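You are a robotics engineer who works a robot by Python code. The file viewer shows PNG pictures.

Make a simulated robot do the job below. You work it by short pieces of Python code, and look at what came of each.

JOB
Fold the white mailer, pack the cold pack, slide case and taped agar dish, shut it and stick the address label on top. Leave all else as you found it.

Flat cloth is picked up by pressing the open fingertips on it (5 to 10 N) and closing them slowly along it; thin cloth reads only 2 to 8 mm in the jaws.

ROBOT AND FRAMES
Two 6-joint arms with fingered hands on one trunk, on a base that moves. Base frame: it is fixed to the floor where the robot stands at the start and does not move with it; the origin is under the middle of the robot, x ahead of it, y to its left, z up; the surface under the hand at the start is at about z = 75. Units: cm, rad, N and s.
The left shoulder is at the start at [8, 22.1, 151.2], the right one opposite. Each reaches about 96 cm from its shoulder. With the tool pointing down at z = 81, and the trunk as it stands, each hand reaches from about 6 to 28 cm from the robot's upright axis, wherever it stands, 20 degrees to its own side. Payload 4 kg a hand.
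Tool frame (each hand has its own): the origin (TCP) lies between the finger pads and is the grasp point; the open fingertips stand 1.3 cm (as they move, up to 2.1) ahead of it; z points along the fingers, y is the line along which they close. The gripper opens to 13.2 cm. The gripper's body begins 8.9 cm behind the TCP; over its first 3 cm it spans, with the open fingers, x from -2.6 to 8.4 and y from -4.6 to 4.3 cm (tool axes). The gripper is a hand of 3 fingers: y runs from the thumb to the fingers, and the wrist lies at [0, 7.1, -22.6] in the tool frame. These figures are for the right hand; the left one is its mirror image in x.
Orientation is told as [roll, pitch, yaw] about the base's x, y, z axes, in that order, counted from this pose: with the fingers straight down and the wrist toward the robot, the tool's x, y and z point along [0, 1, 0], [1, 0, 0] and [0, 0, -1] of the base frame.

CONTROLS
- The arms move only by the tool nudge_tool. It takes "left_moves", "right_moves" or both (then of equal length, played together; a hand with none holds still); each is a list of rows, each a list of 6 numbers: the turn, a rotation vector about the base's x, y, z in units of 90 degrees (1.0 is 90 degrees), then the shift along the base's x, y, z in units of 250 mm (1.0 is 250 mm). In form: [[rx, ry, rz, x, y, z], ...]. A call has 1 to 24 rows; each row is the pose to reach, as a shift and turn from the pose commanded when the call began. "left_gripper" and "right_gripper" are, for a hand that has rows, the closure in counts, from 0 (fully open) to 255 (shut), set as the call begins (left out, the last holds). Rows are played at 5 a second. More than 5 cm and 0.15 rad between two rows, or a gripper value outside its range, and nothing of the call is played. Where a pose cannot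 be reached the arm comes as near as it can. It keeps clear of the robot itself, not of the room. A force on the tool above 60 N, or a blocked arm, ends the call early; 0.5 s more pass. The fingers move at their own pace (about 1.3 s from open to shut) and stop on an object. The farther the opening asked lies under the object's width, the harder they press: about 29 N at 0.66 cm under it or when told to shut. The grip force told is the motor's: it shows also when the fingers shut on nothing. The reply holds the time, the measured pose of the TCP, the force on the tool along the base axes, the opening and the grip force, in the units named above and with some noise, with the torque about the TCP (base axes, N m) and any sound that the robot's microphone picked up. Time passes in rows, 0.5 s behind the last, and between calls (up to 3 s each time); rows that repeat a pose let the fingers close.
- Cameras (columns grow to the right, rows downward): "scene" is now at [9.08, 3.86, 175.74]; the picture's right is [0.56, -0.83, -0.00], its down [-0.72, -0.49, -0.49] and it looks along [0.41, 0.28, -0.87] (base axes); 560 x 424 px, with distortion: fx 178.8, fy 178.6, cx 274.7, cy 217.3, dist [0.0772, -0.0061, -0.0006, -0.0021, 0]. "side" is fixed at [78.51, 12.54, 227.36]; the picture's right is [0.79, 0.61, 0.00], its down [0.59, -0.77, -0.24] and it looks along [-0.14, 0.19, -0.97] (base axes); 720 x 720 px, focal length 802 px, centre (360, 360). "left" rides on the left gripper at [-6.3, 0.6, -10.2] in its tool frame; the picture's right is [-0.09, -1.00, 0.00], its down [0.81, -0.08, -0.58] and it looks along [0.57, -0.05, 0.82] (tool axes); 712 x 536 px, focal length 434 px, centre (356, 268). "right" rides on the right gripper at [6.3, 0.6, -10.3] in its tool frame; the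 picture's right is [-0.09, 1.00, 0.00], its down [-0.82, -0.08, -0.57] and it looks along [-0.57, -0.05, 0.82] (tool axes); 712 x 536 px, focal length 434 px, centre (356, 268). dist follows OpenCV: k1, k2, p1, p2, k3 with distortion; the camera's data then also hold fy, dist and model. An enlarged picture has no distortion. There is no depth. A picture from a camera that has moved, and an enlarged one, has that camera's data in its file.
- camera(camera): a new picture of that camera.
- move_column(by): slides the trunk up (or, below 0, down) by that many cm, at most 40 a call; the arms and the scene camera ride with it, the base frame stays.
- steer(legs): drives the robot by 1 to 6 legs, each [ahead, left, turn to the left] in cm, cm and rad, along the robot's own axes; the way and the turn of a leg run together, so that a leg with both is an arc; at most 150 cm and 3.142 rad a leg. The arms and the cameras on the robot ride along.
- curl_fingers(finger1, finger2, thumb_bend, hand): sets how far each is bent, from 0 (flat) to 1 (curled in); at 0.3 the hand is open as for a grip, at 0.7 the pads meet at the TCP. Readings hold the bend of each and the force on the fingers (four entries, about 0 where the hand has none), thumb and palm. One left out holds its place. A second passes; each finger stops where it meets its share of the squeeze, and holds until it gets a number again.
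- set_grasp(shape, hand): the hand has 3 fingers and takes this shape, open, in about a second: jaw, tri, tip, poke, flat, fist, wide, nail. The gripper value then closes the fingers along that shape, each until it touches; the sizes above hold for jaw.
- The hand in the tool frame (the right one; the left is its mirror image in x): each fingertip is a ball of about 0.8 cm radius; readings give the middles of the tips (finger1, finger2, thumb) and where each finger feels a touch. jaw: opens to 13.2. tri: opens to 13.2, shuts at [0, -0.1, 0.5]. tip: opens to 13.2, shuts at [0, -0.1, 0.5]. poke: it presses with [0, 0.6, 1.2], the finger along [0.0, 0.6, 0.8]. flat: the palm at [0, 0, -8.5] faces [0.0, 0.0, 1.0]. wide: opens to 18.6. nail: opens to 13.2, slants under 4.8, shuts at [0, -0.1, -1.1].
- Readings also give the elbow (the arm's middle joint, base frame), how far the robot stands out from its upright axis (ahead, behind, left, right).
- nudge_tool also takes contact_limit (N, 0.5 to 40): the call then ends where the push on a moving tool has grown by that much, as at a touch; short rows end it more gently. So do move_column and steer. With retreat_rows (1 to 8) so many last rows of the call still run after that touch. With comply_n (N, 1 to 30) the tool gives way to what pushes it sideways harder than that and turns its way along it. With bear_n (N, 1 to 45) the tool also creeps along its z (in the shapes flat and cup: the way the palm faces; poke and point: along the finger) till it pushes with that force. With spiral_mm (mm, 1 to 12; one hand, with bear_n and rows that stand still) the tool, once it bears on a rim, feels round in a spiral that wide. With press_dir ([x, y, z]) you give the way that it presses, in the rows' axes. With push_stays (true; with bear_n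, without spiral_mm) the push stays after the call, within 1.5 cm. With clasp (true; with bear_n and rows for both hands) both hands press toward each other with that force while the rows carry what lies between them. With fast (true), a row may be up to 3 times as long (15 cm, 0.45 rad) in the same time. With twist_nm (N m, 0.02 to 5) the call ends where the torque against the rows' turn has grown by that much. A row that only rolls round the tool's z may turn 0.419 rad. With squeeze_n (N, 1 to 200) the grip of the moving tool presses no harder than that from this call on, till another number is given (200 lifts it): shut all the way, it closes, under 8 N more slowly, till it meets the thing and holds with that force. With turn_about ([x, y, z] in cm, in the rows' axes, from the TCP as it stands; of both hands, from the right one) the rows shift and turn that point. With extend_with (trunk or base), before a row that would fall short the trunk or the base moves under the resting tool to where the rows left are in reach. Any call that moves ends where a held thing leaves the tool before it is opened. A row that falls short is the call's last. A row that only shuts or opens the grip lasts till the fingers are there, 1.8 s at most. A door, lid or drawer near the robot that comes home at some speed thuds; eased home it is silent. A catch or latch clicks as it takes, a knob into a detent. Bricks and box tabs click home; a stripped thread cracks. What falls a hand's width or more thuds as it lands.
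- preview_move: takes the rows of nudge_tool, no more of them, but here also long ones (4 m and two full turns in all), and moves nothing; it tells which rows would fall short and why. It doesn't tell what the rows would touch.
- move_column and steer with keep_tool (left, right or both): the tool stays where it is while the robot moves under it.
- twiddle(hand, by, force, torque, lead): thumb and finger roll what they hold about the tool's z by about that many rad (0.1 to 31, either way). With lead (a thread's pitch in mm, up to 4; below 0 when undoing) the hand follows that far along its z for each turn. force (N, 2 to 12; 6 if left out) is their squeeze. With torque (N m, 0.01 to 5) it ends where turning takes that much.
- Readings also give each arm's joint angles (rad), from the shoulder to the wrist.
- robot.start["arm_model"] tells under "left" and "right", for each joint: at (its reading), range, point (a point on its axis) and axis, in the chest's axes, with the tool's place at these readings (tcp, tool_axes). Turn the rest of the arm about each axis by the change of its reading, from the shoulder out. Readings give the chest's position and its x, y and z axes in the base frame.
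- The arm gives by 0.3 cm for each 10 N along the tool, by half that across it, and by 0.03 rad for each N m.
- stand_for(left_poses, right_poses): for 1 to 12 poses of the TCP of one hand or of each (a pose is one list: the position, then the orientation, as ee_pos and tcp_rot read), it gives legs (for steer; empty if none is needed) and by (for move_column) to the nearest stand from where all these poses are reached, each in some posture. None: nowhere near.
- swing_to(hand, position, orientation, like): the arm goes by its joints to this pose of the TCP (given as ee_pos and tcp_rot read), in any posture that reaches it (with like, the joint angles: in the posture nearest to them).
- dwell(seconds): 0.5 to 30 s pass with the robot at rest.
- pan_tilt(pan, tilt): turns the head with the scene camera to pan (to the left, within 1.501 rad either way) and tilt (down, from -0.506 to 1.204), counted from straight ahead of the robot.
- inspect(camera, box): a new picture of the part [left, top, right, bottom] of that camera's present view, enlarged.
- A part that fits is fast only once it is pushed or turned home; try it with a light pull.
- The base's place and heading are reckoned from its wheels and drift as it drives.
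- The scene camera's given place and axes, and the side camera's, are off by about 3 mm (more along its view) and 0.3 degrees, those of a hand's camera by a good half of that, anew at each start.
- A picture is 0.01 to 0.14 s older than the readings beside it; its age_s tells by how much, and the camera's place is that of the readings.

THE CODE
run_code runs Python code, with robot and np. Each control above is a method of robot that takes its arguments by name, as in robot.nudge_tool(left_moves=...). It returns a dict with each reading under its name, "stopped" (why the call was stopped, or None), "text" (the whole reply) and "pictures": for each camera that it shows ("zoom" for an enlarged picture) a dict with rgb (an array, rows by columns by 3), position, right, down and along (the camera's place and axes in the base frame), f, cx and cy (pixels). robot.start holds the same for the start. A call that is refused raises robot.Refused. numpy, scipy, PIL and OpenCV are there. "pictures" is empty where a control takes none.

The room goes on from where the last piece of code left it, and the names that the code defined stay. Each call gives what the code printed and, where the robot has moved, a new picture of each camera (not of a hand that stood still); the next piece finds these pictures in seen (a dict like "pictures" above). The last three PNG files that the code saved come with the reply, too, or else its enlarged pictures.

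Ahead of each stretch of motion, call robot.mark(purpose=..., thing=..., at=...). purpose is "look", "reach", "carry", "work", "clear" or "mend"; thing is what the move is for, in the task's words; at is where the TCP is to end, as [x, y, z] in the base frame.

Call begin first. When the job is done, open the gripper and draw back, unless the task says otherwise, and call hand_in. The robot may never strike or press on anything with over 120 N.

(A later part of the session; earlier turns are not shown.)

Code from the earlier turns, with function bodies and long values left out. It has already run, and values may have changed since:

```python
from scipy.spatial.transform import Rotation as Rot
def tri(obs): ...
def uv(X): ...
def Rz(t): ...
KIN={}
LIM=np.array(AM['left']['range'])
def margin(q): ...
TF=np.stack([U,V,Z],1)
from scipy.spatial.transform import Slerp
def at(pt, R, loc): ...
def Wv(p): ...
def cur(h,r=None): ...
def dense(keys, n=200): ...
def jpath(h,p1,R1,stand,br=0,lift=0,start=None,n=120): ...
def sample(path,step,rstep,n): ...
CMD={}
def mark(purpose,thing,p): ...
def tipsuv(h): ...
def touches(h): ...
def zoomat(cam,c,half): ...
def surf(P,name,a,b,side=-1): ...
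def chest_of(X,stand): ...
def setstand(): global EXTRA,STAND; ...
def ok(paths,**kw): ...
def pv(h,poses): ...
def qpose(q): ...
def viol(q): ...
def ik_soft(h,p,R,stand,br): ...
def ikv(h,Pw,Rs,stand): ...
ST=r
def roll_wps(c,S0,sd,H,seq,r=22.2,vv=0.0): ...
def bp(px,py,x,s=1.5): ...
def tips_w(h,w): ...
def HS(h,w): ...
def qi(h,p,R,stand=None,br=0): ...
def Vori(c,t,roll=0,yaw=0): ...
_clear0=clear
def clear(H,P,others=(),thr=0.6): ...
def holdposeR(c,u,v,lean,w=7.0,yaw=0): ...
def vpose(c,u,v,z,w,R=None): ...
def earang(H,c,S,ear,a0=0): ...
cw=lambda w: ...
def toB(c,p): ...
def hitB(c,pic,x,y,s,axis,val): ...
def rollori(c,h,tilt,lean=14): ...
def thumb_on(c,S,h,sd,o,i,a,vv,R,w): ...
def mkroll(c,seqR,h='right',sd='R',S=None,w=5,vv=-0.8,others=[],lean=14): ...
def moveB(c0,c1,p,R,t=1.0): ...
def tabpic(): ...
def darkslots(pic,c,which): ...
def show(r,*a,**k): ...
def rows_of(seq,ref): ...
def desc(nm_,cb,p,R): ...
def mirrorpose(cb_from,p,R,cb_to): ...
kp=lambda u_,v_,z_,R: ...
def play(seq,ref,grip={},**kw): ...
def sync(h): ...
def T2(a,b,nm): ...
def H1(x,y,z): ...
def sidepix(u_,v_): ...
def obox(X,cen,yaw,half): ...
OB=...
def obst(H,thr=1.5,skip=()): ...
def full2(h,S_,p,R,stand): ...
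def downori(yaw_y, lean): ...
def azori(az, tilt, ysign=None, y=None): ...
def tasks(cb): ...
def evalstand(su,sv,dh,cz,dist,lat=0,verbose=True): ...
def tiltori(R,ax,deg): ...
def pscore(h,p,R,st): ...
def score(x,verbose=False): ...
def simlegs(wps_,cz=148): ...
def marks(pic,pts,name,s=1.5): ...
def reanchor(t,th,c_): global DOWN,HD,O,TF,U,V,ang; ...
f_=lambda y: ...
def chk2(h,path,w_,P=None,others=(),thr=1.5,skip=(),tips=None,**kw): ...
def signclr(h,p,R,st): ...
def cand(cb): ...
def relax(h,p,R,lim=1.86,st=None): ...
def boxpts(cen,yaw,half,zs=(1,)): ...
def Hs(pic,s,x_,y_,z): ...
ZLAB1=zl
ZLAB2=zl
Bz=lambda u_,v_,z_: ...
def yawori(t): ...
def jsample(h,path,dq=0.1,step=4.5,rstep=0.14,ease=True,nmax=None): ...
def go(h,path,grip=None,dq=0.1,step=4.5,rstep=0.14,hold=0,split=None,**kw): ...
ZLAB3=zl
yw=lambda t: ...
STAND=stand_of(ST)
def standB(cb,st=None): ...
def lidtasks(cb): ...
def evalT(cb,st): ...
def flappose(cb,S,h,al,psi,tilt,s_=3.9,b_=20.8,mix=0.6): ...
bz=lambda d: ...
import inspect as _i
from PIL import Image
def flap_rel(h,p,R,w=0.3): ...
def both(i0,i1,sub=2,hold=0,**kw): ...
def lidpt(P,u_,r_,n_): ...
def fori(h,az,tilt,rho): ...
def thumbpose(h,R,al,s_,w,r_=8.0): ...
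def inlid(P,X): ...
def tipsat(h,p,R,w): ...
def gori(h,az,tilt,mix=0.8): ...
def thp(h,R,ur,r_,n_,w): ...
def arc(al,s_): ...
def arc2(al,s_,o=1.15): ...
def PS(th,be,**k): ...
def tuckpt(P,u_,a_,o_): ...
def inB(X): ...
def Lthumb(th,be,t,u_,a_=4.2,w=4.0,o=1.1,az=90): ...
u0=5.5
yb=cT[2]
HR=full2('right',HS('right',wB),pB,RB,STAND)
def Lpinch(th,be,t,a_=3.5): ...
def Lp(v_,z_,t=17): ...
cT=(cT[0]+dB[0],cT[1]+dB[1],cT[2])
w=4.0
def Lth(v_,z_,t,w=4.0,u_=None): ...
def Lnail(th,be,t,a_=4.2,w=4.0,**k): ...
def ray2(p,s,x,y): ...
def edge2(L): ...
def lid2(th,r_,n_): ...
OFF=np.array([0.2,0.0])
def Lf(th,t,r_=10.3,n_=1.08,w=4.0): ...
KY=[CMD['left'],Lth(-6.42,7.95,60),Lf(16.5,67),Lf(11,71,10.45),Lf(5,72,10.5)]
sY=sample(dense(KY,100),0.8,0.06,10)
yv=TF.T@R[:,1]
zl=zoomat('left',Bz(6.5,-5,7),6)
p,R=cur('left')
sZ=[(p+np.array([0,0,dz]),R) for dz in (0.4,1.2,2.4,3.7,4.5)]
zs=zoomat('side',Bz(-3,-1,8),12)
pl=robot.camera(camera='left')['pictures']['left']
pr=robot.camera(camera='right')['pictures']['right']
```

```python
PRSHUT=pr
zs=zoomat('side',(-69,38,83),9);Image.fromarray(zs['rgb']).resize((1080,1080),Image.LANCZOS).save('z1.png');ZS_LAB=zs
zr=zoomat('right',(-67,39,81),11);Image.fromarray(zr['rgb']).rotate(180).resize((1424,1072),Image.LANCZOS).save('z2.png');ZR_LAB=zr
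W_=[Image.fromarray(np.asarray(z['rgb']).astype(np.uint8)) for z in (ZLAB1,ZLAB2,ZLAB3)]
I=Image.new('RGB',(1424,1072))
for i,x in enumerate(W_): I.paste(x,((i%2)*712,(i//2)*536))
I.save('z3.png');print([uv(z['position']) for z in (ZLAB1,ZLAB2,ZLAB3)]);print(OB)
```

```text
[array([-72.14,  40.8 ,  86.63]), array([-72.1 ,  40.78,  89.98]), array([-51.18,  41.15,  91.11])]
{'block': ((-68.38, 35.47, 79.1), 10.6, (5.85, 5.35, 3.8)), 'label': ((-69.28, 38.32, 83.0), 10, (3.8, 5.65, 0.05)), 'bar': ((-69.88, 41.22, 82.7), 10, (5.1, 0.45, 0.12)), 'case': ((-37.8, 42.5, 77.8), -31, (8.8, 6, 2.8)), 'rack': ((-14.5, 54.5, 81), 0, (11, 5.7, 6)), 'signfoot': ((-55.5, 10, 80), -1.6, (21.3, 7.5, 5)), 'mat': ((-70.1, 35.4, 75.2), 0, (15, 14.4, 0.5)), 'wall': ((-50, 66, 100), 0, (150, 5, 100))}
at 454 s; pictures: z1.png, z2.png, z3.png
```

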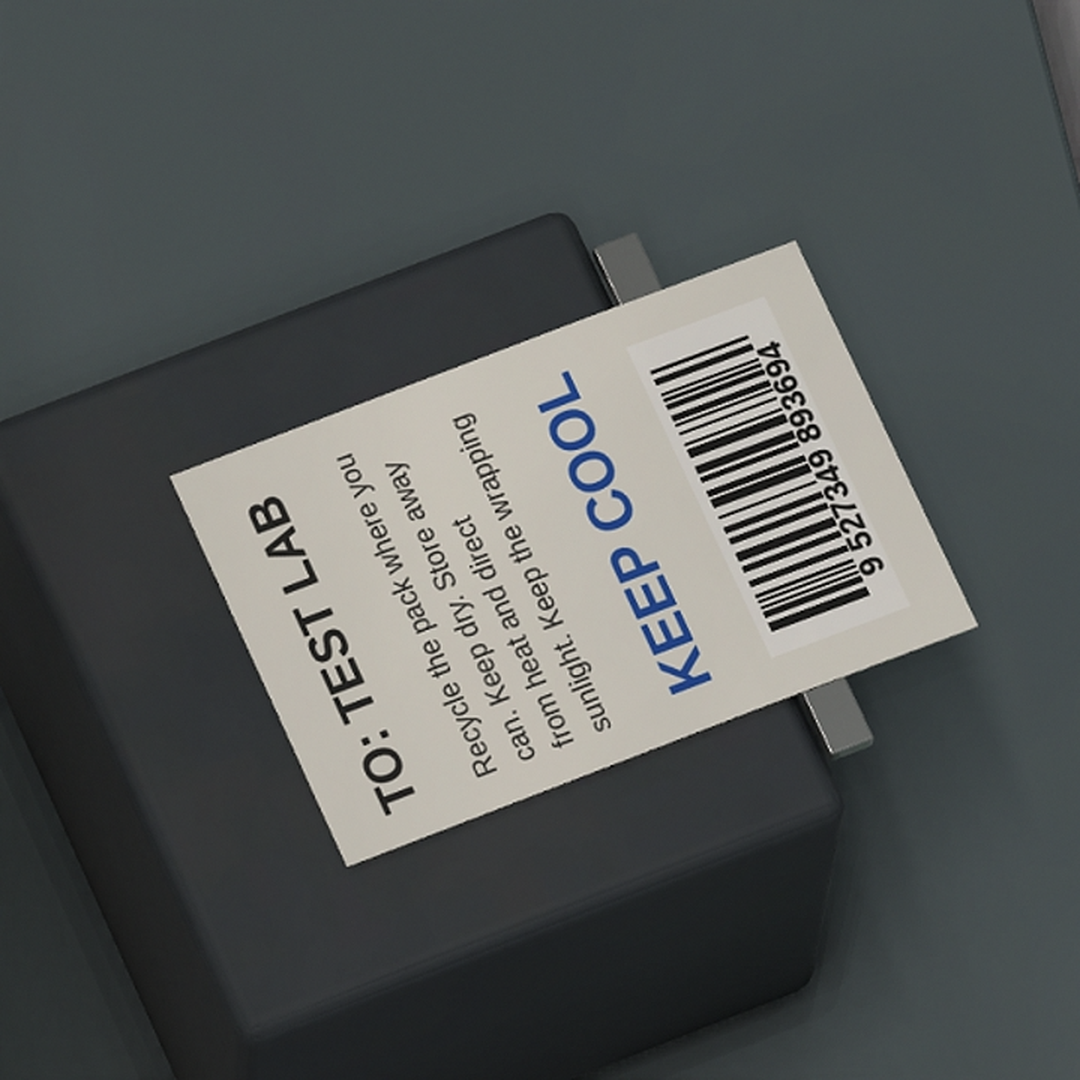

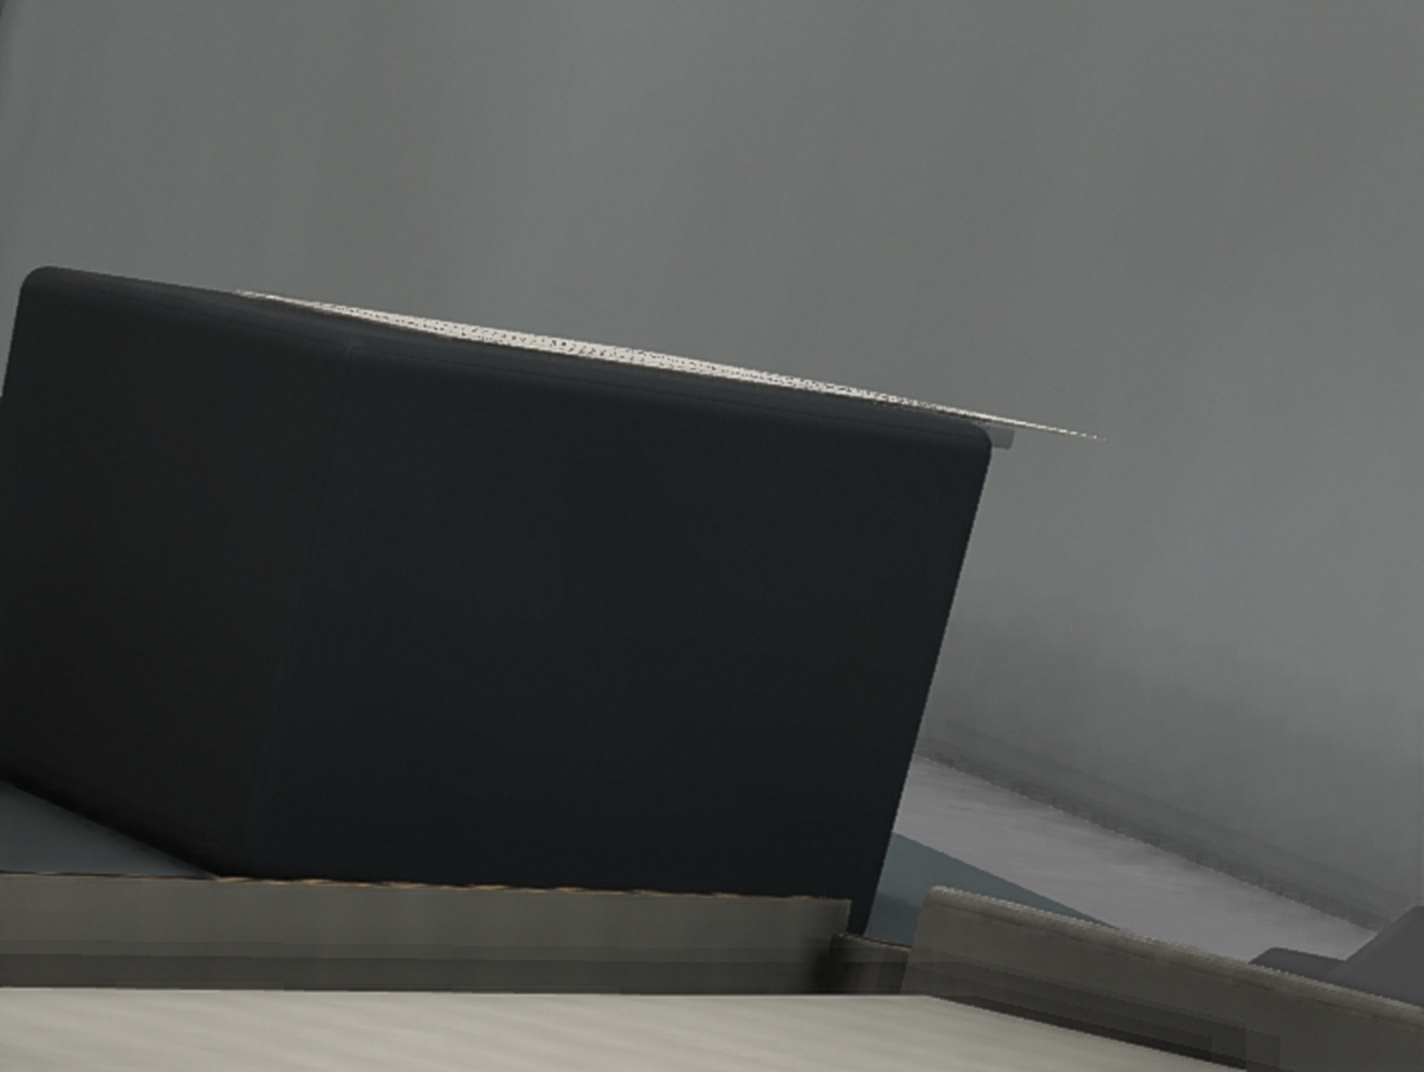

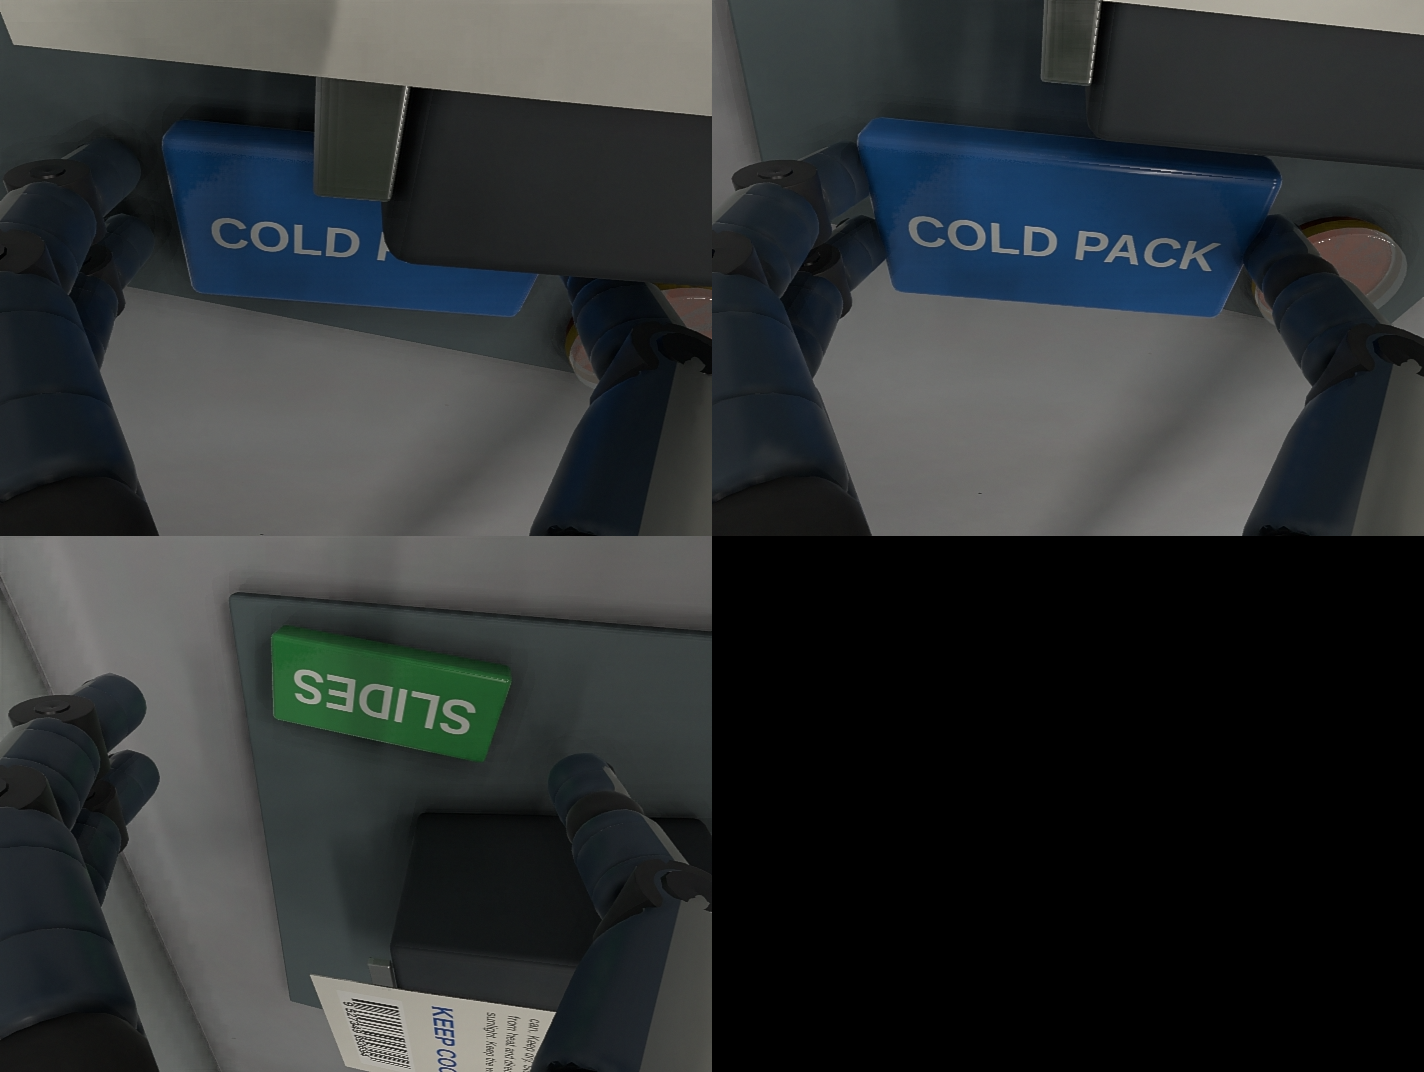

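```python
z1=zoomat('scene',(-50,6,88),24);Image.fromarray(z1['rgb']).resize((1400,1060),Image.LANCZOS).save('z1.png')
z2=zoomat('side',(-55,6,88),24);Image.fromarray(z2['rgb']).rotate(90).resize((1300,1300),Image.LANCZOS).save('z2.png')
for nm,x,y in (('NL',170,476),('FL',796,240),('FR',978,627),('NR',347,867),('barL_far',638,233),('barR_far',873,741),('barR_near',833,757),('barL_near',594,249)):
    print(nm,Hs(ZS_LAB,1.5,x,y,83.0 if len(nm)==2 else 82.9))
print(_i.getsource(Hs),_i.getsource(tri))
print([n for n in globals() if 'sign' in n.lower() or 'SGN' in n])
```

```text
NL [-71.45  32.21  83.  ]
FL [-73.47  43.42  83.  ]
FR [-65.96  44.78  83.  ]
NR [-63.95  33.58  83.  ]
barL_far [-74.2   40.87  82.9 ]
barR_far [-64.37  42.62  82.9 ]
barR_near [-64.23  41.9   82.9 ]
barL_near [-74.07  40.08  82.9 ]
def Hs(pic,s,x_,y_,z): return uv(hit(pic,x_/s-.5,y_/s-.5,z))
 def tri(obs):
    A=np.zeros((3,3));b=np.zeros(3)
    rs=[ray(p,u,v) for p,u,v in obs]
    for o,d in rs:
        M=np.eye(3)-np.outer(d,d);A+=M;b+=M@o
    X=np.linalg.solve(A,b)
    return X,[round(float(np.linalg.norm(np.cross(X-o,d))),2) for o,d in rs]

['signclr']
at 454 s; pictures: z1.png, z2.png
```

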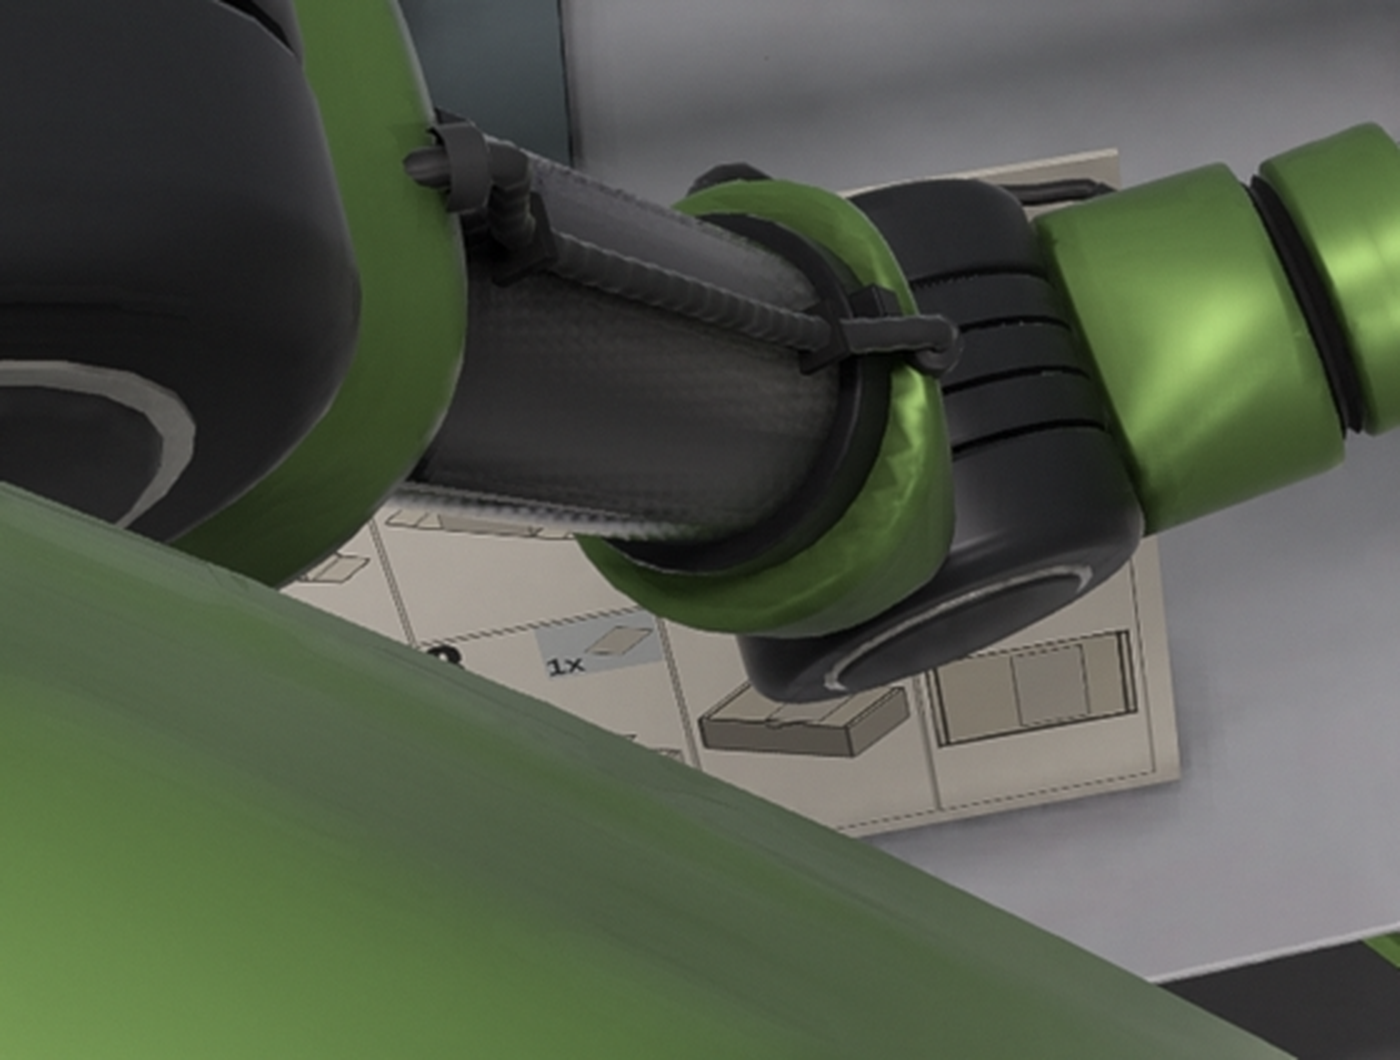

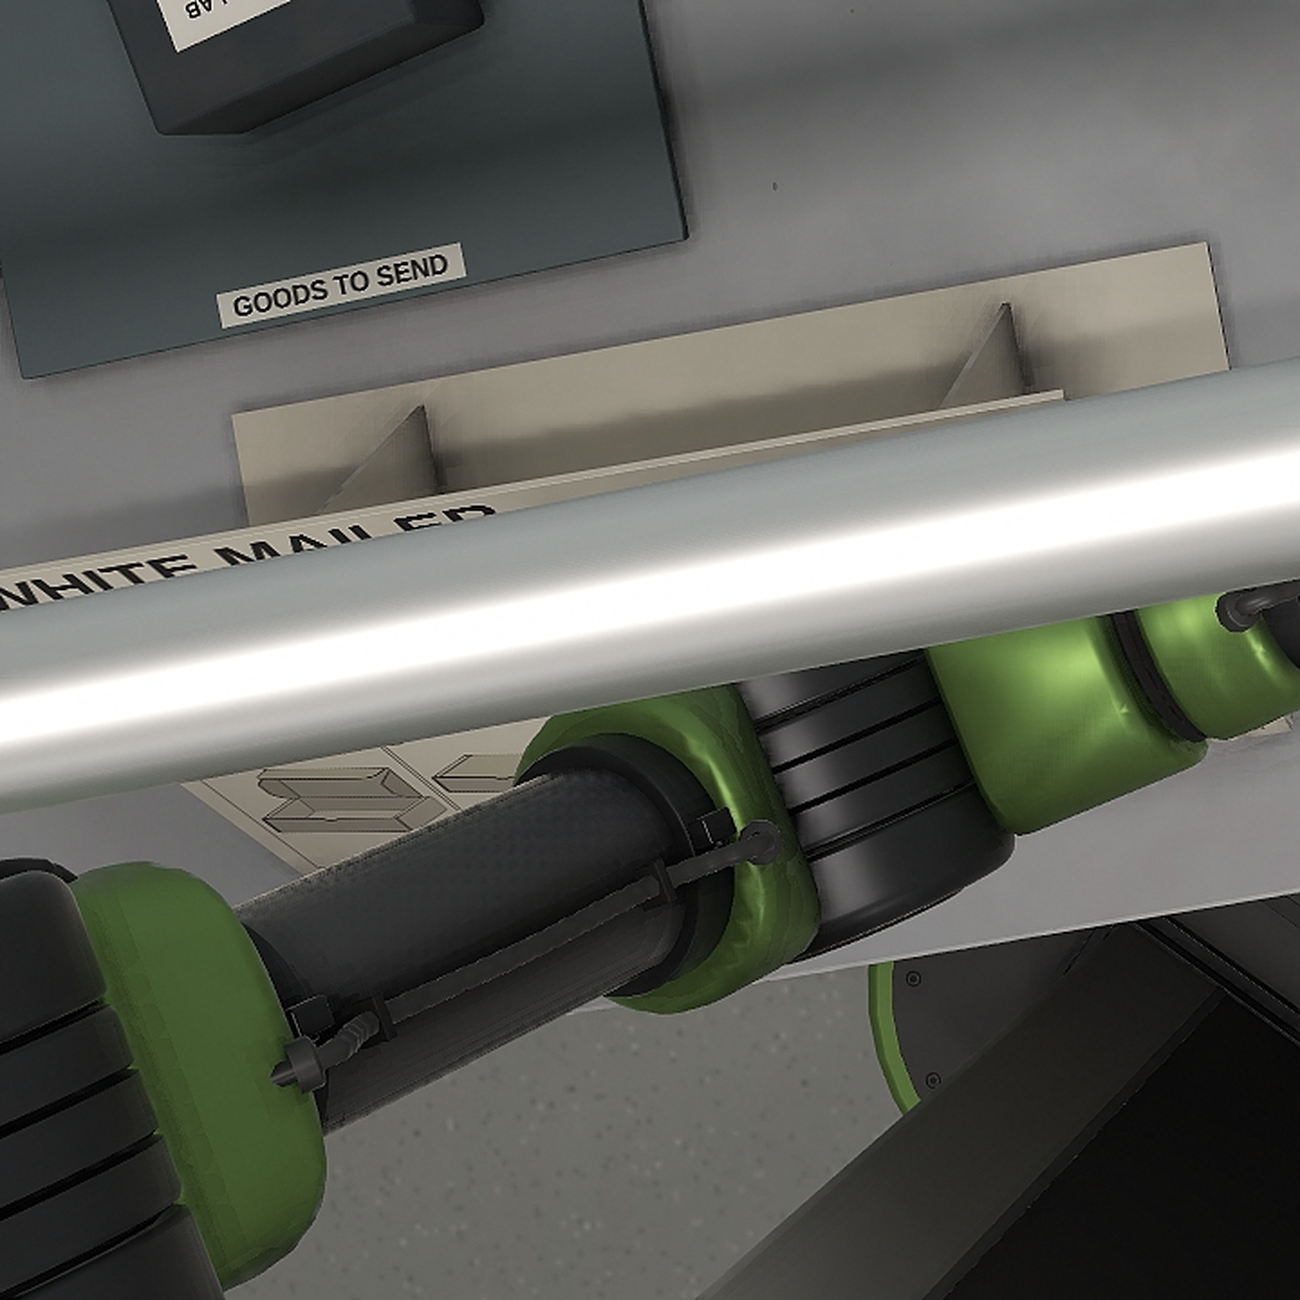

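```python
print(OB); print(STAND)
ZB1=zoomat('side',(cT[0],cT[1],81),15)
from PIL import Image
Image.fromarray(ZB1['rgb']).resize((1080,1080),Image.LANCZOS).save('zb1.png')
ZL1=zoomat('side',(-69,38.5,83),11)
Image.fromarray(ZL1['rgb']).resize((1080,1080),Image.LANCZOS).save('zl1.png')
r_=robot.camera(camera='side');Image.fromarray(r_['pictures']['side']['rgb']).save('side.png')
```

```text
{'block': ((-68.38, 35.47, 79.1), 10.6, (5.85, 5.35, 3.8)), 'label': ((-69.28, 38.32, 83.0), 10, (3.8, 5.65, 0.05)), 'bar': ((-69.88, 41.22, 82.7), 10, (5.1, 0.45, 0.12)), 'case': ((-37.8, 42.5, 77.8), -31, (8.8, 6, 2.8)), 'rack': ((-14.5, 54.5, 81), 0, (11, 5.7, 6)), 'signfoot': ((-55.5, 10, 80), -1.6, (21.3, 7.5, 5)), 'mat': ((-70.1, 35.4, 75.2), 0, (15, 14.4, 0.5)), 'wall': ((-50, 66, 100), 0, (150, 5, 100))}
(24.11, 12.35, 0.075, 147.57)
at 454 s; pictures: zb1.png, zl1.png, side.png
```

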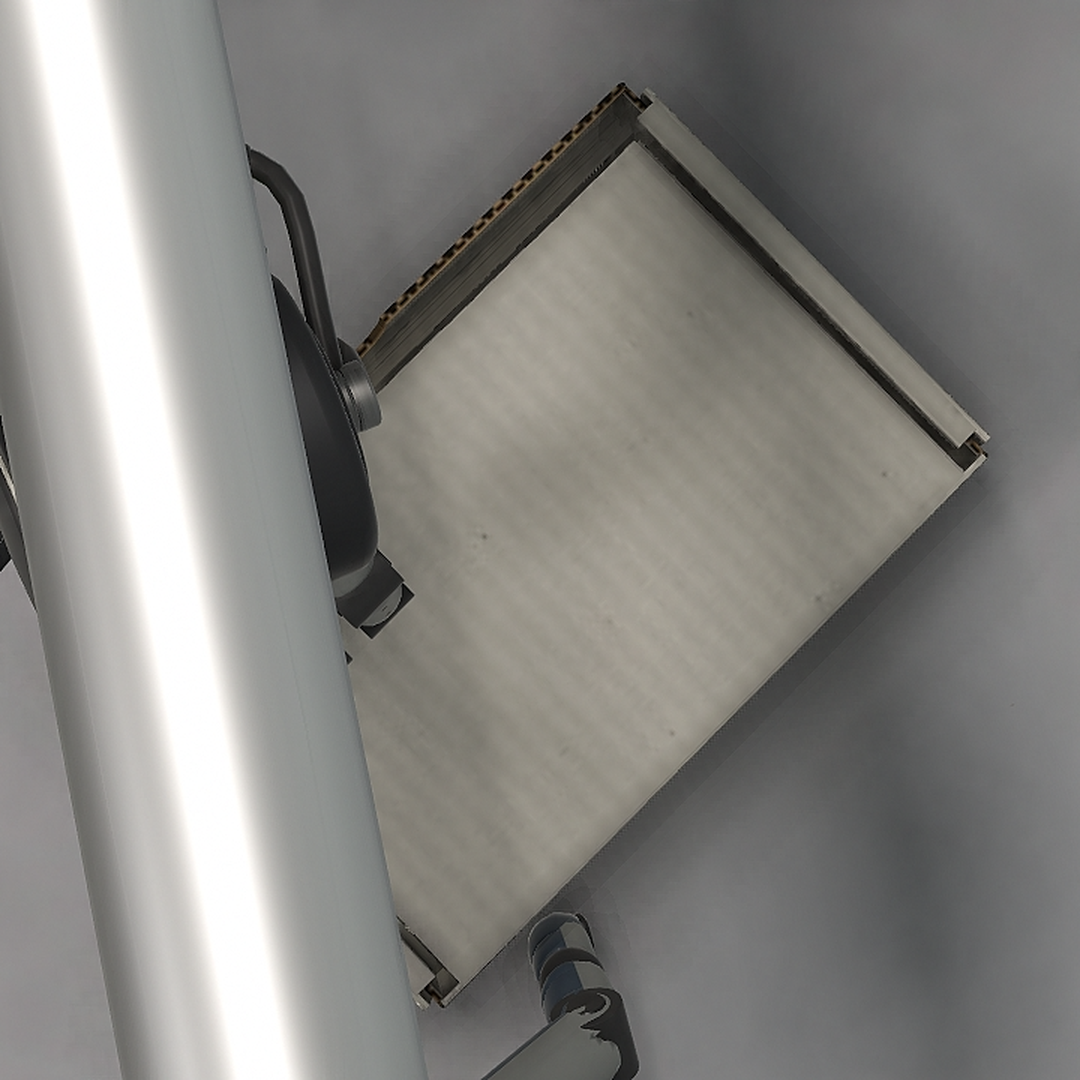

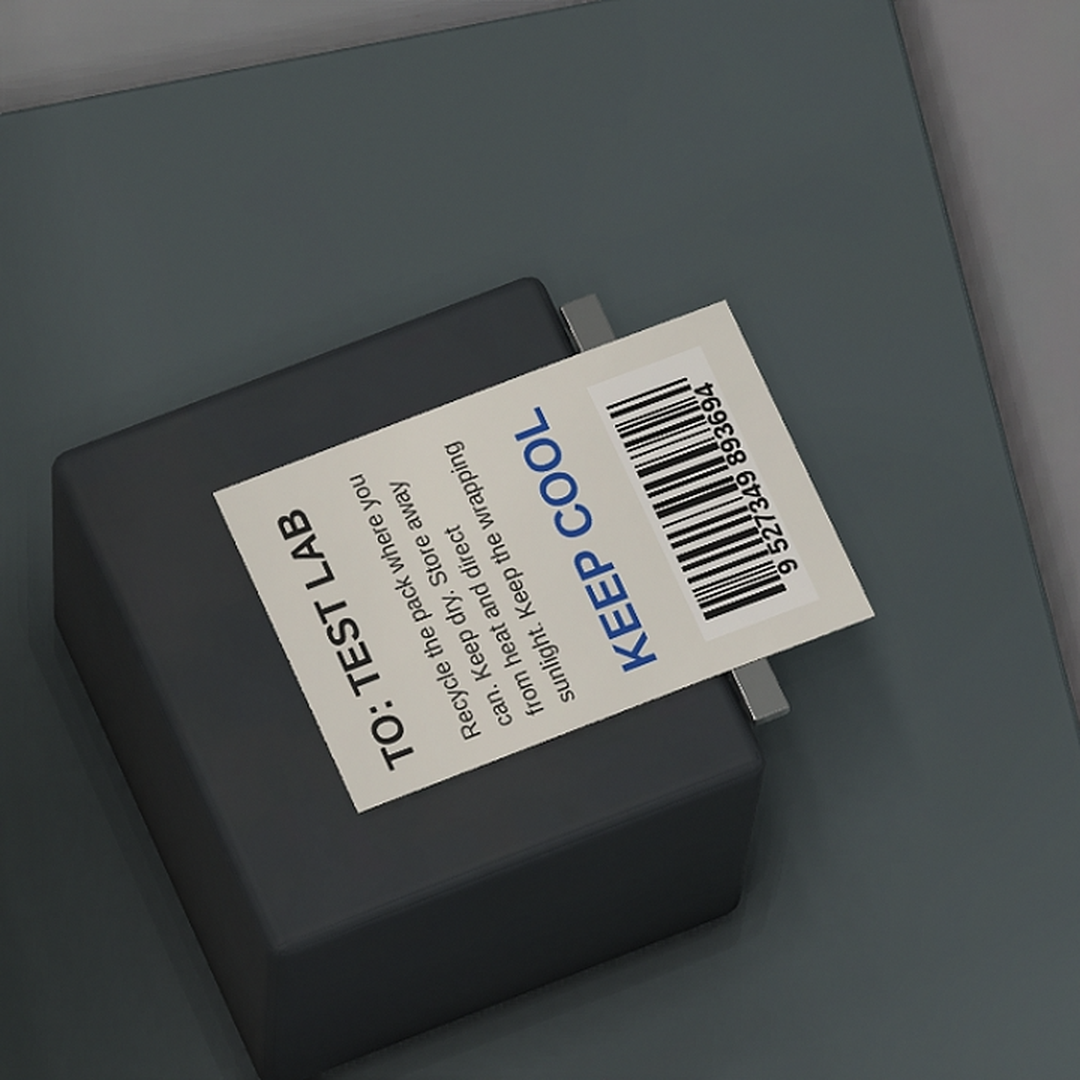

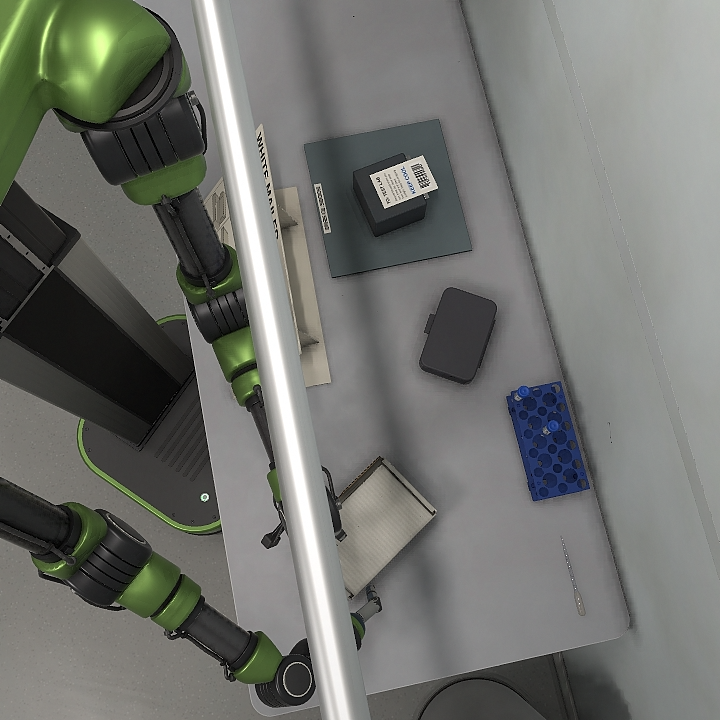

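```python
np.set_printoptions(precision=2,suppress=True,linewidth=170)
s=1080/ZL1['rgb'].shape[1]
LC=np.array([Hs(ZL1,s,x,y,83.0) for x,y in [(213.5,492),(724.5,299.5),(875,616),(358,813)]]);print(LC)
print('sides',[round(np.linalg.norm(LC[i]-LC[(i+1)%4]),2) for i in range(4)])
print('bar',[Hs(ZL1,s,x,y,82.95) for x,y in [(562,305),(596,293),(790,708),(755,721)]])
print('block top',[Hs(ZL1,s,x,y,82.9) for x,y in [(52,460),(537,276),(762,762),(275,955)]])
k_=KIN['left'];print('shoulder',uv(Rz(STAND[2])@k_['S']+np.array([STAND[0],STAND[1],STAND[3]])))
print('now',qi('left',*cur('left')))
for az in (170,180,190,200,210):
    for t in (10,20,30):
        R=azori(az,t,'up');p=np.array([-67.2,43.4,83.1]);print('right side',az,t,qi('left',p,R),'sign %.1f'%signclr('left',p,R,STAND))
for az in (-10,0,10,20,30):
    for t in (10,20,30):
        R=azori(az,t,'up');p=np.array([-72.2,42.4,83.1]);print('left side',az,t,qi('left',p,R),'sign %.1f'%signclr('left',p,R,STAND))
for t in (30,40,50):
    R=azori(yb,t,'up');p=Bz(-1.8,-4.5,8.5);print('place +u',t,qi('left',p,R),'sign %.1f'%signclr('left',p,R,STAND))
    R=azori(yb+180,t,'up');p=Bz(1.8,5.5,8.5);print('place -u',t,qi('left',p,R),'sign %.1f'%signclr('left',p,R,STAND))
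    R=azori(yb+90,t,'up');p=Bz(4.5,-1.8,8.5);print('place +v',t,qi('left',p,R),'sign %.1f'%signclr('left',p,R,STAND))
print(LIM)
```

```text
[[-71.46  32.22  83.  ]
 [-73.47  43.39  83.  ]
 [-65.96  44.78  83.  ]
 [-63.95  33.58  83.  ]]
sides [np.float64(11.35), np.float64(7.64), np.float64(11.39), np.float64(7.63)]
bar [array([-74.08,  40.11,  82.95]), array([-74.19,  40.85,  82.95]), array([-64.38,  42.64,  82.95]), array([-64.25,  41.88,  82.95])]
block top [array([-72.89,  29.15,  82.9 ]), array([-74.85,  39.76,  82.9 ]), array([-63.37,  41.83,  82.9 ]), array([-61.33,  31.29,  82.9 ])]
shoulder [-52.7    0.2  147.63]
now q [-0.58  0.19  1.43  0.15 -1.98  0.42] m 0.02 D 59 wd 45
right side 170 10 q [ 0.64  0.17  0.97 -0.74 -1.24  1.84] m 0.67 D 67 wd 40 sign 1.4
right side 170 20 q [ 0.69  0.12  1.15 -0.54 -1.28  1.66] m 0.73 D 64 wd 40 sign 1.2
right side 170 30 q [ 0.76  0.1   1.28 -0.35 -1.34  1.5 ] m 0.67 D 62 wd 40 sign 1.5
right side 180 10 q [ 0.64  0.31  0.78 -0.72 -1.3   2.  ] m 0.48 D 69 wd 44 sign 4.6
right side 180 20 q [ 0.69  0.23  1.02 -0.53 -1.33  1.82] m 0.67 D 66 wd 43 sign 3.1
right side 180 30 q [ 0.76  0.18  1.17 -0.35 -1.38  1.68] m 0.63 D 64 wd 43 sign 2.6
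right side 190 10 q [ 0.66  0.49  0.47 -0.69 -1.29  2.19] m 0.17 D 71 wd 47 sign 10.3
right side 190 20 q [ 0.71  0.34  0.85 -0.51 -1.36  1.98] m 0.55 D 68 wd 47 sign 5.8
right side 190 30 q [ 0.77  0.27  1.05 -0.34 -1.4   1.85] m 0.60 D 66 wd 46 sign 4.3
right side 200 10 q [ 0.69  0.58  0.35 -0.63 -1.34  2.3 ] m 0.05 D 74 wd 51 sign 13.5
right side 200 20 q [ 0.73  0.48  0.62 -0.49 -1.35  2.15] m 0.32 D 71 wd 50 sign 10.0
right side 200 30 q [ 0.78  0.36  0.91 -0.33 -1.41  2.01] m 0.60 D 68 wd 49 sign 6.4
right side 210 10 q [ 0.72  0.62  0.35 -0.57 -1.43  2.38] m 0.05 D 76 wd 54 sign 14.6
right side 210 20 q [ 0.76  0.64  0.35 -0.45 -1.31  2.32] m 0.05 D 73 wd 53 sign 15.5
right side 210 30 q [ 0.81  0.47  0.74 -0.31 -1.39  2.16] m 0.44 D 70 wd 51 sign 9.6
left side -10 10 q [ 1.51  0.68  0.35  0.41 -1.6  -2.57] m 0.05 D 81 wd 61 sign 12.4
left side -10 20 q [ 1.49  0.7   0.35  0.33 -1.47 -2.55] m 0.05 D 78 wd 59 sign 13.6
left side -10 30 q [ 1.46  0.71  0.35  0.23 -1.33 -2.5 ] m 0.05 D 74 wd 57 sign 14.7
left side 0 10 q [ 1.56  0.66  0.35  0.48 -1.54 -2.48] m 0.05 D 79 wd 58 sign 11.0
left side 0 20 q [ 1.53  0.68  0.35  0.38 -1.41 -2.44] m 0.05 D 76 wd 57 sign 12.4
left side 0 30 q [ 1.49  0.69  0.35  0.27 -1.28 -2.38] m 0.05 D 73 wd 55 sign 13.6
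left side 10 10 q [ 1.6   0.63  0.35  0.55 -1.46 -2.4 ] m 0.05 D 77 wd 56 sign 9.3
left side 10 20 q [ 1.57  0.65  0.35  0.43 -1.34 -2.34] m 0.05 D 74 wd 54 sign 10.9
left side 10 30 q [ 1.52  0.56  0.59  0.3  -1.34 -2.22] m 0.29 D 71 wd 53 sign 9.6
left side 20 10 q [ 1.63  0.6   0.35  0.61 -1.37 -2.32] m 0.05 D 75 wd 53 sign 7.6
left side 20 20 q [ 1.6   0.63  0.35  0.49 -1.26 -2.24] m 0.05 D 72 wd 52 sign 9.4
left side 20 30 q [ 1.55  0.43  0.8   0.32 -1.39 -2.06] m 0.32 D 69 wd 50 sign 6.2
left side 30 10 q [ 1.66  0.57  0.35  0.68 -1.28 -2.24] m 0.05 D 73 wd 49 sign 5.9
left side 30 20 q [ 1.62  0.42  0.72  0.51 -1.34 -2.04] m 0.25 D 70 wd 49 sign 4.4
left side 30 30 q [ 1.57  0.33  0.96  0.34 -1.39 -1.9 ] m 0.30 D 67 wd 48 sign 3.9
place +u 30 q [-0.05  0.22  1.13  0.35 -1.42 -1.78] m 0.59 D 65 wd 45 sign 2.1
place -u 30 q [-0.69  0.75  0.35 -0.32 -1.29  2.18] m 0.05 D 77 wd 62 sign 18.7
place +v 30 q [-0.67 -0.06  1.48 -0.17 -1.11  0.52] m 0.89 D 58 wd 35 sign 6.4
place +u 40 q [-0.13  0.19  1.25  0.17 -1.46 -1.66] m 0.55 D 63 wd 44 sign 2.3
place -u 40 q [-0.64  0.77  0.35 -0.17 -1.2   2.08] m 0.05 D 75 wd 60 sign 18.6
place +v 40 q [-0.63  0.    1.49 -0.07 -1.33  0.44] m 0.67 D 58 wd 38 sign 6.3
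place +u 50 q [-0.21  0.18  1.33 -0.   -1.51 -1.56] m 0.50 D 61 wd 44 sign 2.7
place -u 50 q [-0.59  0.78  0.35  0.   -1.13  1.96] m 0.05 D 72 wd 59 sign 18.4
place +v 50 q [-0.59  0.08  1.45  0.   -1.53  0.39] m 0.47 D 59 wd 41 sign 6.1
[[-1.87  1.87]
 [-1.15  2.16]
 [ 0.    0.  ]
 [ 0.03  2.57]
 [-2.86  2.86]
 [-2.01  2.01]
 [-3.    3.  ]]
at 454 s; pictures: none, as the robot has not moved
```

```python
eL=((LC[1]-LC[0])+(LC[2]-LC[3]));eL/=np.linalg.norm(eL);aL=np.degrees(np.arctan2(eL[1],eL[0]));eR=np.array([eL[1],-eL[0],0]);print('label az',aL)
cL=LC.mean(0);print(cL)
barR=np.array([-64.38,42.64,82.95]);barL=np.array([-74.19,40.85,82.95])
print('bar edge along',(barR-cL)@eL,(barL-cL)@eL,'label end',(LC[2]-cL)@eL,(LC[1]-cL)@eL)
blk=np.array([[-72.89,29.15],[-74.85,39.76],[-63.37,41.83],[-61.33,31.29]]);print('blk along',[(np.r_[b,83]-cL)@eL for b in blk],[(np.r_[b,83]-cL)@eR for b in blk])
cb=blk.mean(0)
OB['block']=((cb[0],cb[1],79.1),aL-90,(5.9,5.42,3.8));OB['label']=((cL[0],cL[1],83.0),aL-90,(3.82,5.69,0.03))
bc=cL+eL*2.93;OB['bar']=((bc[0],bc[1],82.82),aL-90,(5.0,0.39,0.15))
RG=azori(aL+88,15,'up')
pin=cL+eL*(3.31+0.88)+eR*(3.82-1.35)
pG=at(pin,RG,(0,0,0.45));print('grip',pG,qi('left',pG,RG),signclr('left',pG,RG,STAND))
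for w_ in (3.2,1.5,0.1):
    print(w_,obst(full2('left',HS('left',w_),pG,RG,STAND),1.2,('dish',)))
pPre=pG+eR*4.0+np.array([0,0,0.0]);print('pre',pPre,qi('left',pPre,RG),signclr('left',pPre,RG,STAND),obst(full2('left',HS('left',3.2),pPre,RG,STAND),2.5,('dish',)))
p0,R0=sync('left')
pA=pPre+eR*3.5+np.array([0,0,2.5]);RA=azori(aL+86,18,'up')
for lift in (6,9,12):
    path=jpath('left',pA,RA,STAND,lift=lift,start=(p0,R0))
    sc=[signclr('left',p,R,STAND) for p,R in path[::6]]
    print(lift,np.round(sc,1));chk2('left',path,3.2,PS(-1.5,86),thr=3,skip=('dish',))
print(np.array([p for p,R in path[::10]]))
```

```text
label az 100.21359275148171
[-68.71  38.49  83.  ]
bar edge along 3.312905638249912 3.2907625291016007 label end 5.702884498682519 5.666723482490776
blk along [np.float64(-8.45434791960948), np.float64(2.335065166864424), np.float64(2.3366498409256904), np.float64(-8.398057953654089)] [np.float64(-5.769747699836442), np.float64(-5.817342336357949), np.float64(5.847789359804254), np.float64(5.986528557539139)]
grip [-66.59  43.12  83.12] q [ 0.67  0.36  0.76 -0.6  -1.35  2.05] m 0.46 D 69 wd 46 6.272389044909366
3.2 {'th-block': 0.8, 'thtip-block': 1.0}
1.5 {'f2tip-block': 1.0, 'th-block': 0.8, 'thtip-block': 1.0, 'f1tip-label': 0.7, 'f2tip-label': 0.7, 'th-label': 1.0, 'thtip-label': 0.8, 'f2tip-bar': 0.8, 'th-bar': 0.9, 'thtip-bar': 0.7}
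0.1 {'f2-block': 1.0, 'f2tip-block': 0.4, 'th-block': 0.8, 'thtip-block': 1.0, 'f1-label': 0.7, 'f1tip-label': 0.0, 'f2-label': 0.7, 'f2tip-label': 0.0, 'th-label': 0.4, 'thtip-label': 0.1, 'f2-bar': 0.8, 'f2tip-bar': 0.1, 'th-bar': 0.4, 'thtip-bar': 0.2}
pre [-62.66  43.83  83.12] q [ 0.58  0.42  0.66 -0.58 -1.36  2.13] m 0.36 D 70 wd 48 7.998326627382348 {'f2-block': 2.4, 'f2tip-block': 1.8, 'th-block': 1.9, 'thtip-block': 1.3, 'f1tip-label': 2.3, 'f2tip-label': 2.2, 'f1tip-bar': 2.5, 'f2tip-bar': 1.7, 'thtip-bar': 2.3, 'th-mat': 2.5}
6 [7.3 6.7 6.1 5.7 5.3 5.1 4.9 4.8 4.6 4.5 4.4 4.3 4.3 4.3 4.3 4.4 4.6 4.8 5.1 5.6]
left n 21 margin 0.02 Dmax 68.1 maxdq 0.11 {'th-case': (2.4, 18)}
9 [7.3 6.8 6.4 6.  5.8 5.5 5.3 5.1 4.9 4.7 4.5 4.4 4.3 4.3 4.2 4.3 4.4 4.6 4.9 5.5]
left n 21 margin -0.04 Dmax 68.1 maxdq 0.12 {}
12 [7.3 6.9 6.6 6.3 6.  5.7 5.4 5.2 4.9 4.7 4.6 4.4 4.3 4.3 4.2 4.2 4.3 4.4 4.8 5.4]
left n 21 margin -0.11 Dmax 68.1 maxdq 0.13 {}
[[ -7.91   9.46  86.23]
 [ -9.58  15.92  88.56]
 [-12.18  21.98  90.92]
 [-15.6   27.46  93.09]
 [-19.68  32.27  94.85]
 [-24.27  36.33  96.05]
 [-29.22  39.61  96.56]
 [-34.38  42.11  96.31]
 [-39.63  43.85  95.29]
 [-44.86  44.89  93.56]
 [-49.98  45.27  91.21]
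 [-54.93  45.07  88.4 ]]
at 454 s; pictures: none, as the robot has not moved
```

```python
def jrows(h,path,dqf,step=4.5,rstep=0.14):
    # rows with a speed profile dqf(fraction of the path)
    qs=np.unwrap(np.array([ik_soft(h,Wv(p),R,STAND,0)[0] for p,R in path]),axis=0);m=len(path)-1
    d=[max(np.linalg.norm(path[i+1][0]-path[i][0])/step,Rot.from_matrix(path[i+1][1]@path[i][1].T).magnitude()/rstep,np.abs(qs[i+1,:4]-qs[i,:4]).max()/0.11,1e-6) for i in range(m)]
    s0=np.r_[0,np.cumsum(d)];fr=(s0[:-1]+s0[1:])/2/s0[-1]
    s=np.r_[0,np.cumsum(np.array(d)/np.array([dqf(x) for x in fr]))];n=int(np.ceil(s[-1]));t=np.arange(1,n+1)/n*s[-1]
    ps=np.array([p for p,R in path]);S_=Slerp(s,Rot.from_matrix([R for p,R in path]))
    return [(np.array([np.interp(x_,s,ps[:,j]) for j in range(3)]),S_(min(x_,s[-1])).as_matrix()) for x_ in t]
base=jpath('left',pPre,RG,STAND,lift=0,start=(p0,R0));n=len(base);path=[]
for i,(p,R) in enumerate(base):
    t=i/(n-1);dz=np.interp(t,[0,0.15,0.4,0.62,0.75,0.88,0.96,1],[0,2.0,6.5,8.5,7.5,3.2,0.6,0])
    path.append((p+np.array([0,0,dz]),R))
zs=np.array([p[2] for p,R in path]);from scipy.ndimage import gaussian_filter1d as gf
z2=gf(zs,4,mode='nearest');z2+= (zs[0]-z2[0])*np.linspace(1,0,n)+(zs[-1]-z2[-1])*np.linspace(0,1,n)
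path=[(np.r_[p[:2],z],R) for (p,R),z in zip(path,z2)]
seq=jrows('left',path,lambda x:np.interp(x,[0,0.06,0.75,0.92,1],[0.5,1,1,0.7,0.3]));print(len(seq))
for p,R in seq:
    q=ik_soft('left',Wv(p),R,STAND,0)[0];H=full2('left',HS('left',3.2),p,R,STAND);d=obst(H,4,('dish',));d.update(_clear0(H,PS(-1.5,86),(),3))
    k=min(d,key=d.get) if d else None
    print(p,'m %.2f'%margin(q),'sign %.1f'%signclr('left',p,R,STAND),k,d.get(k))
print(robot.preview_move(left_moves=rows_of(seq[-24:],path[0]))['text'][-400:])
```

```text
24
[-8.34 11.66 86.21] m 0.03 sign 6.9 thtip-front 2.5
[-9.18 14.85 86.19] m 0.04 sign 6.3 thtip-front 2.5
[-10.41  18.31  86.25] m 0.05 sign 5.8 thtip-lid 2.7
[-11.93  21.66  86.44] m 0.05 sign 5.3 thtip-lid 2.9
[-13.73  24.86  86.81] m 0.06 sign 4.9 thtip-sL 2.7
[-15.8  27.9  87.3] m 0.06 sign 4.7 None None
[-18.11  30.75  87.87] m 0.07 sign 4.6 None None
[-20.64  33.39  88.51] m 0.07 sign 4.6 None None
[-23.38  35.8   89.16] m 0.07 sign 4.6 None None
[-26.29  37.97  89.69] m 0.08 sign 4.5 None None
[-29.36  39.87  90.12] m 0.10 sign 4.4 None None
[-32.56  41.51  90.55] m 0.11 sign 4.4 None None
[-35.87  42.87  91.  ] m 0.13 sign 4.4 None None
[-39.26  43.95  91.21] m 0.15 sign 4.3 None None
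[-42.72  44.75  90.99] m 0.19 sign 4.3 None None
[-46.22  45.26  90.45] m 0.24 sign 4.4 None None
[-49.65  45.48  89.25] m 0.31 sign 4.6 None None
[-52.74  45.44  87.71] m 0.38 sign 4.9 th-case 2.9
[-55.24  45.25  86.38] m 0.45 sign 5.4 th-case 1.9
[-57.28  44.99  85.29] m 0.51 sign 6.0 th-case 2.6
[-58.97  44.7   84.41] m 0.50 sign 6.6 palm-case 2.7
[-60.34  44.41  83.8 ] m 0.44 sign 7.1 palm-case 2.3
[-61.54  44.13  83.39] m 0.39 sign 7.6 f2tip-block 2.2
[-62.66  43.83  83.12] m 0.36 sign 8.0 thtip-block 1.3
every row is in reach
left fingertips at the last pose, as now bent (base frame): [[50.1, 76.2, 86.3], [48.8, 74.2, 86.3], [51.1, 74.2, 79.6]]
at 454 s; pictures: scene, side
```

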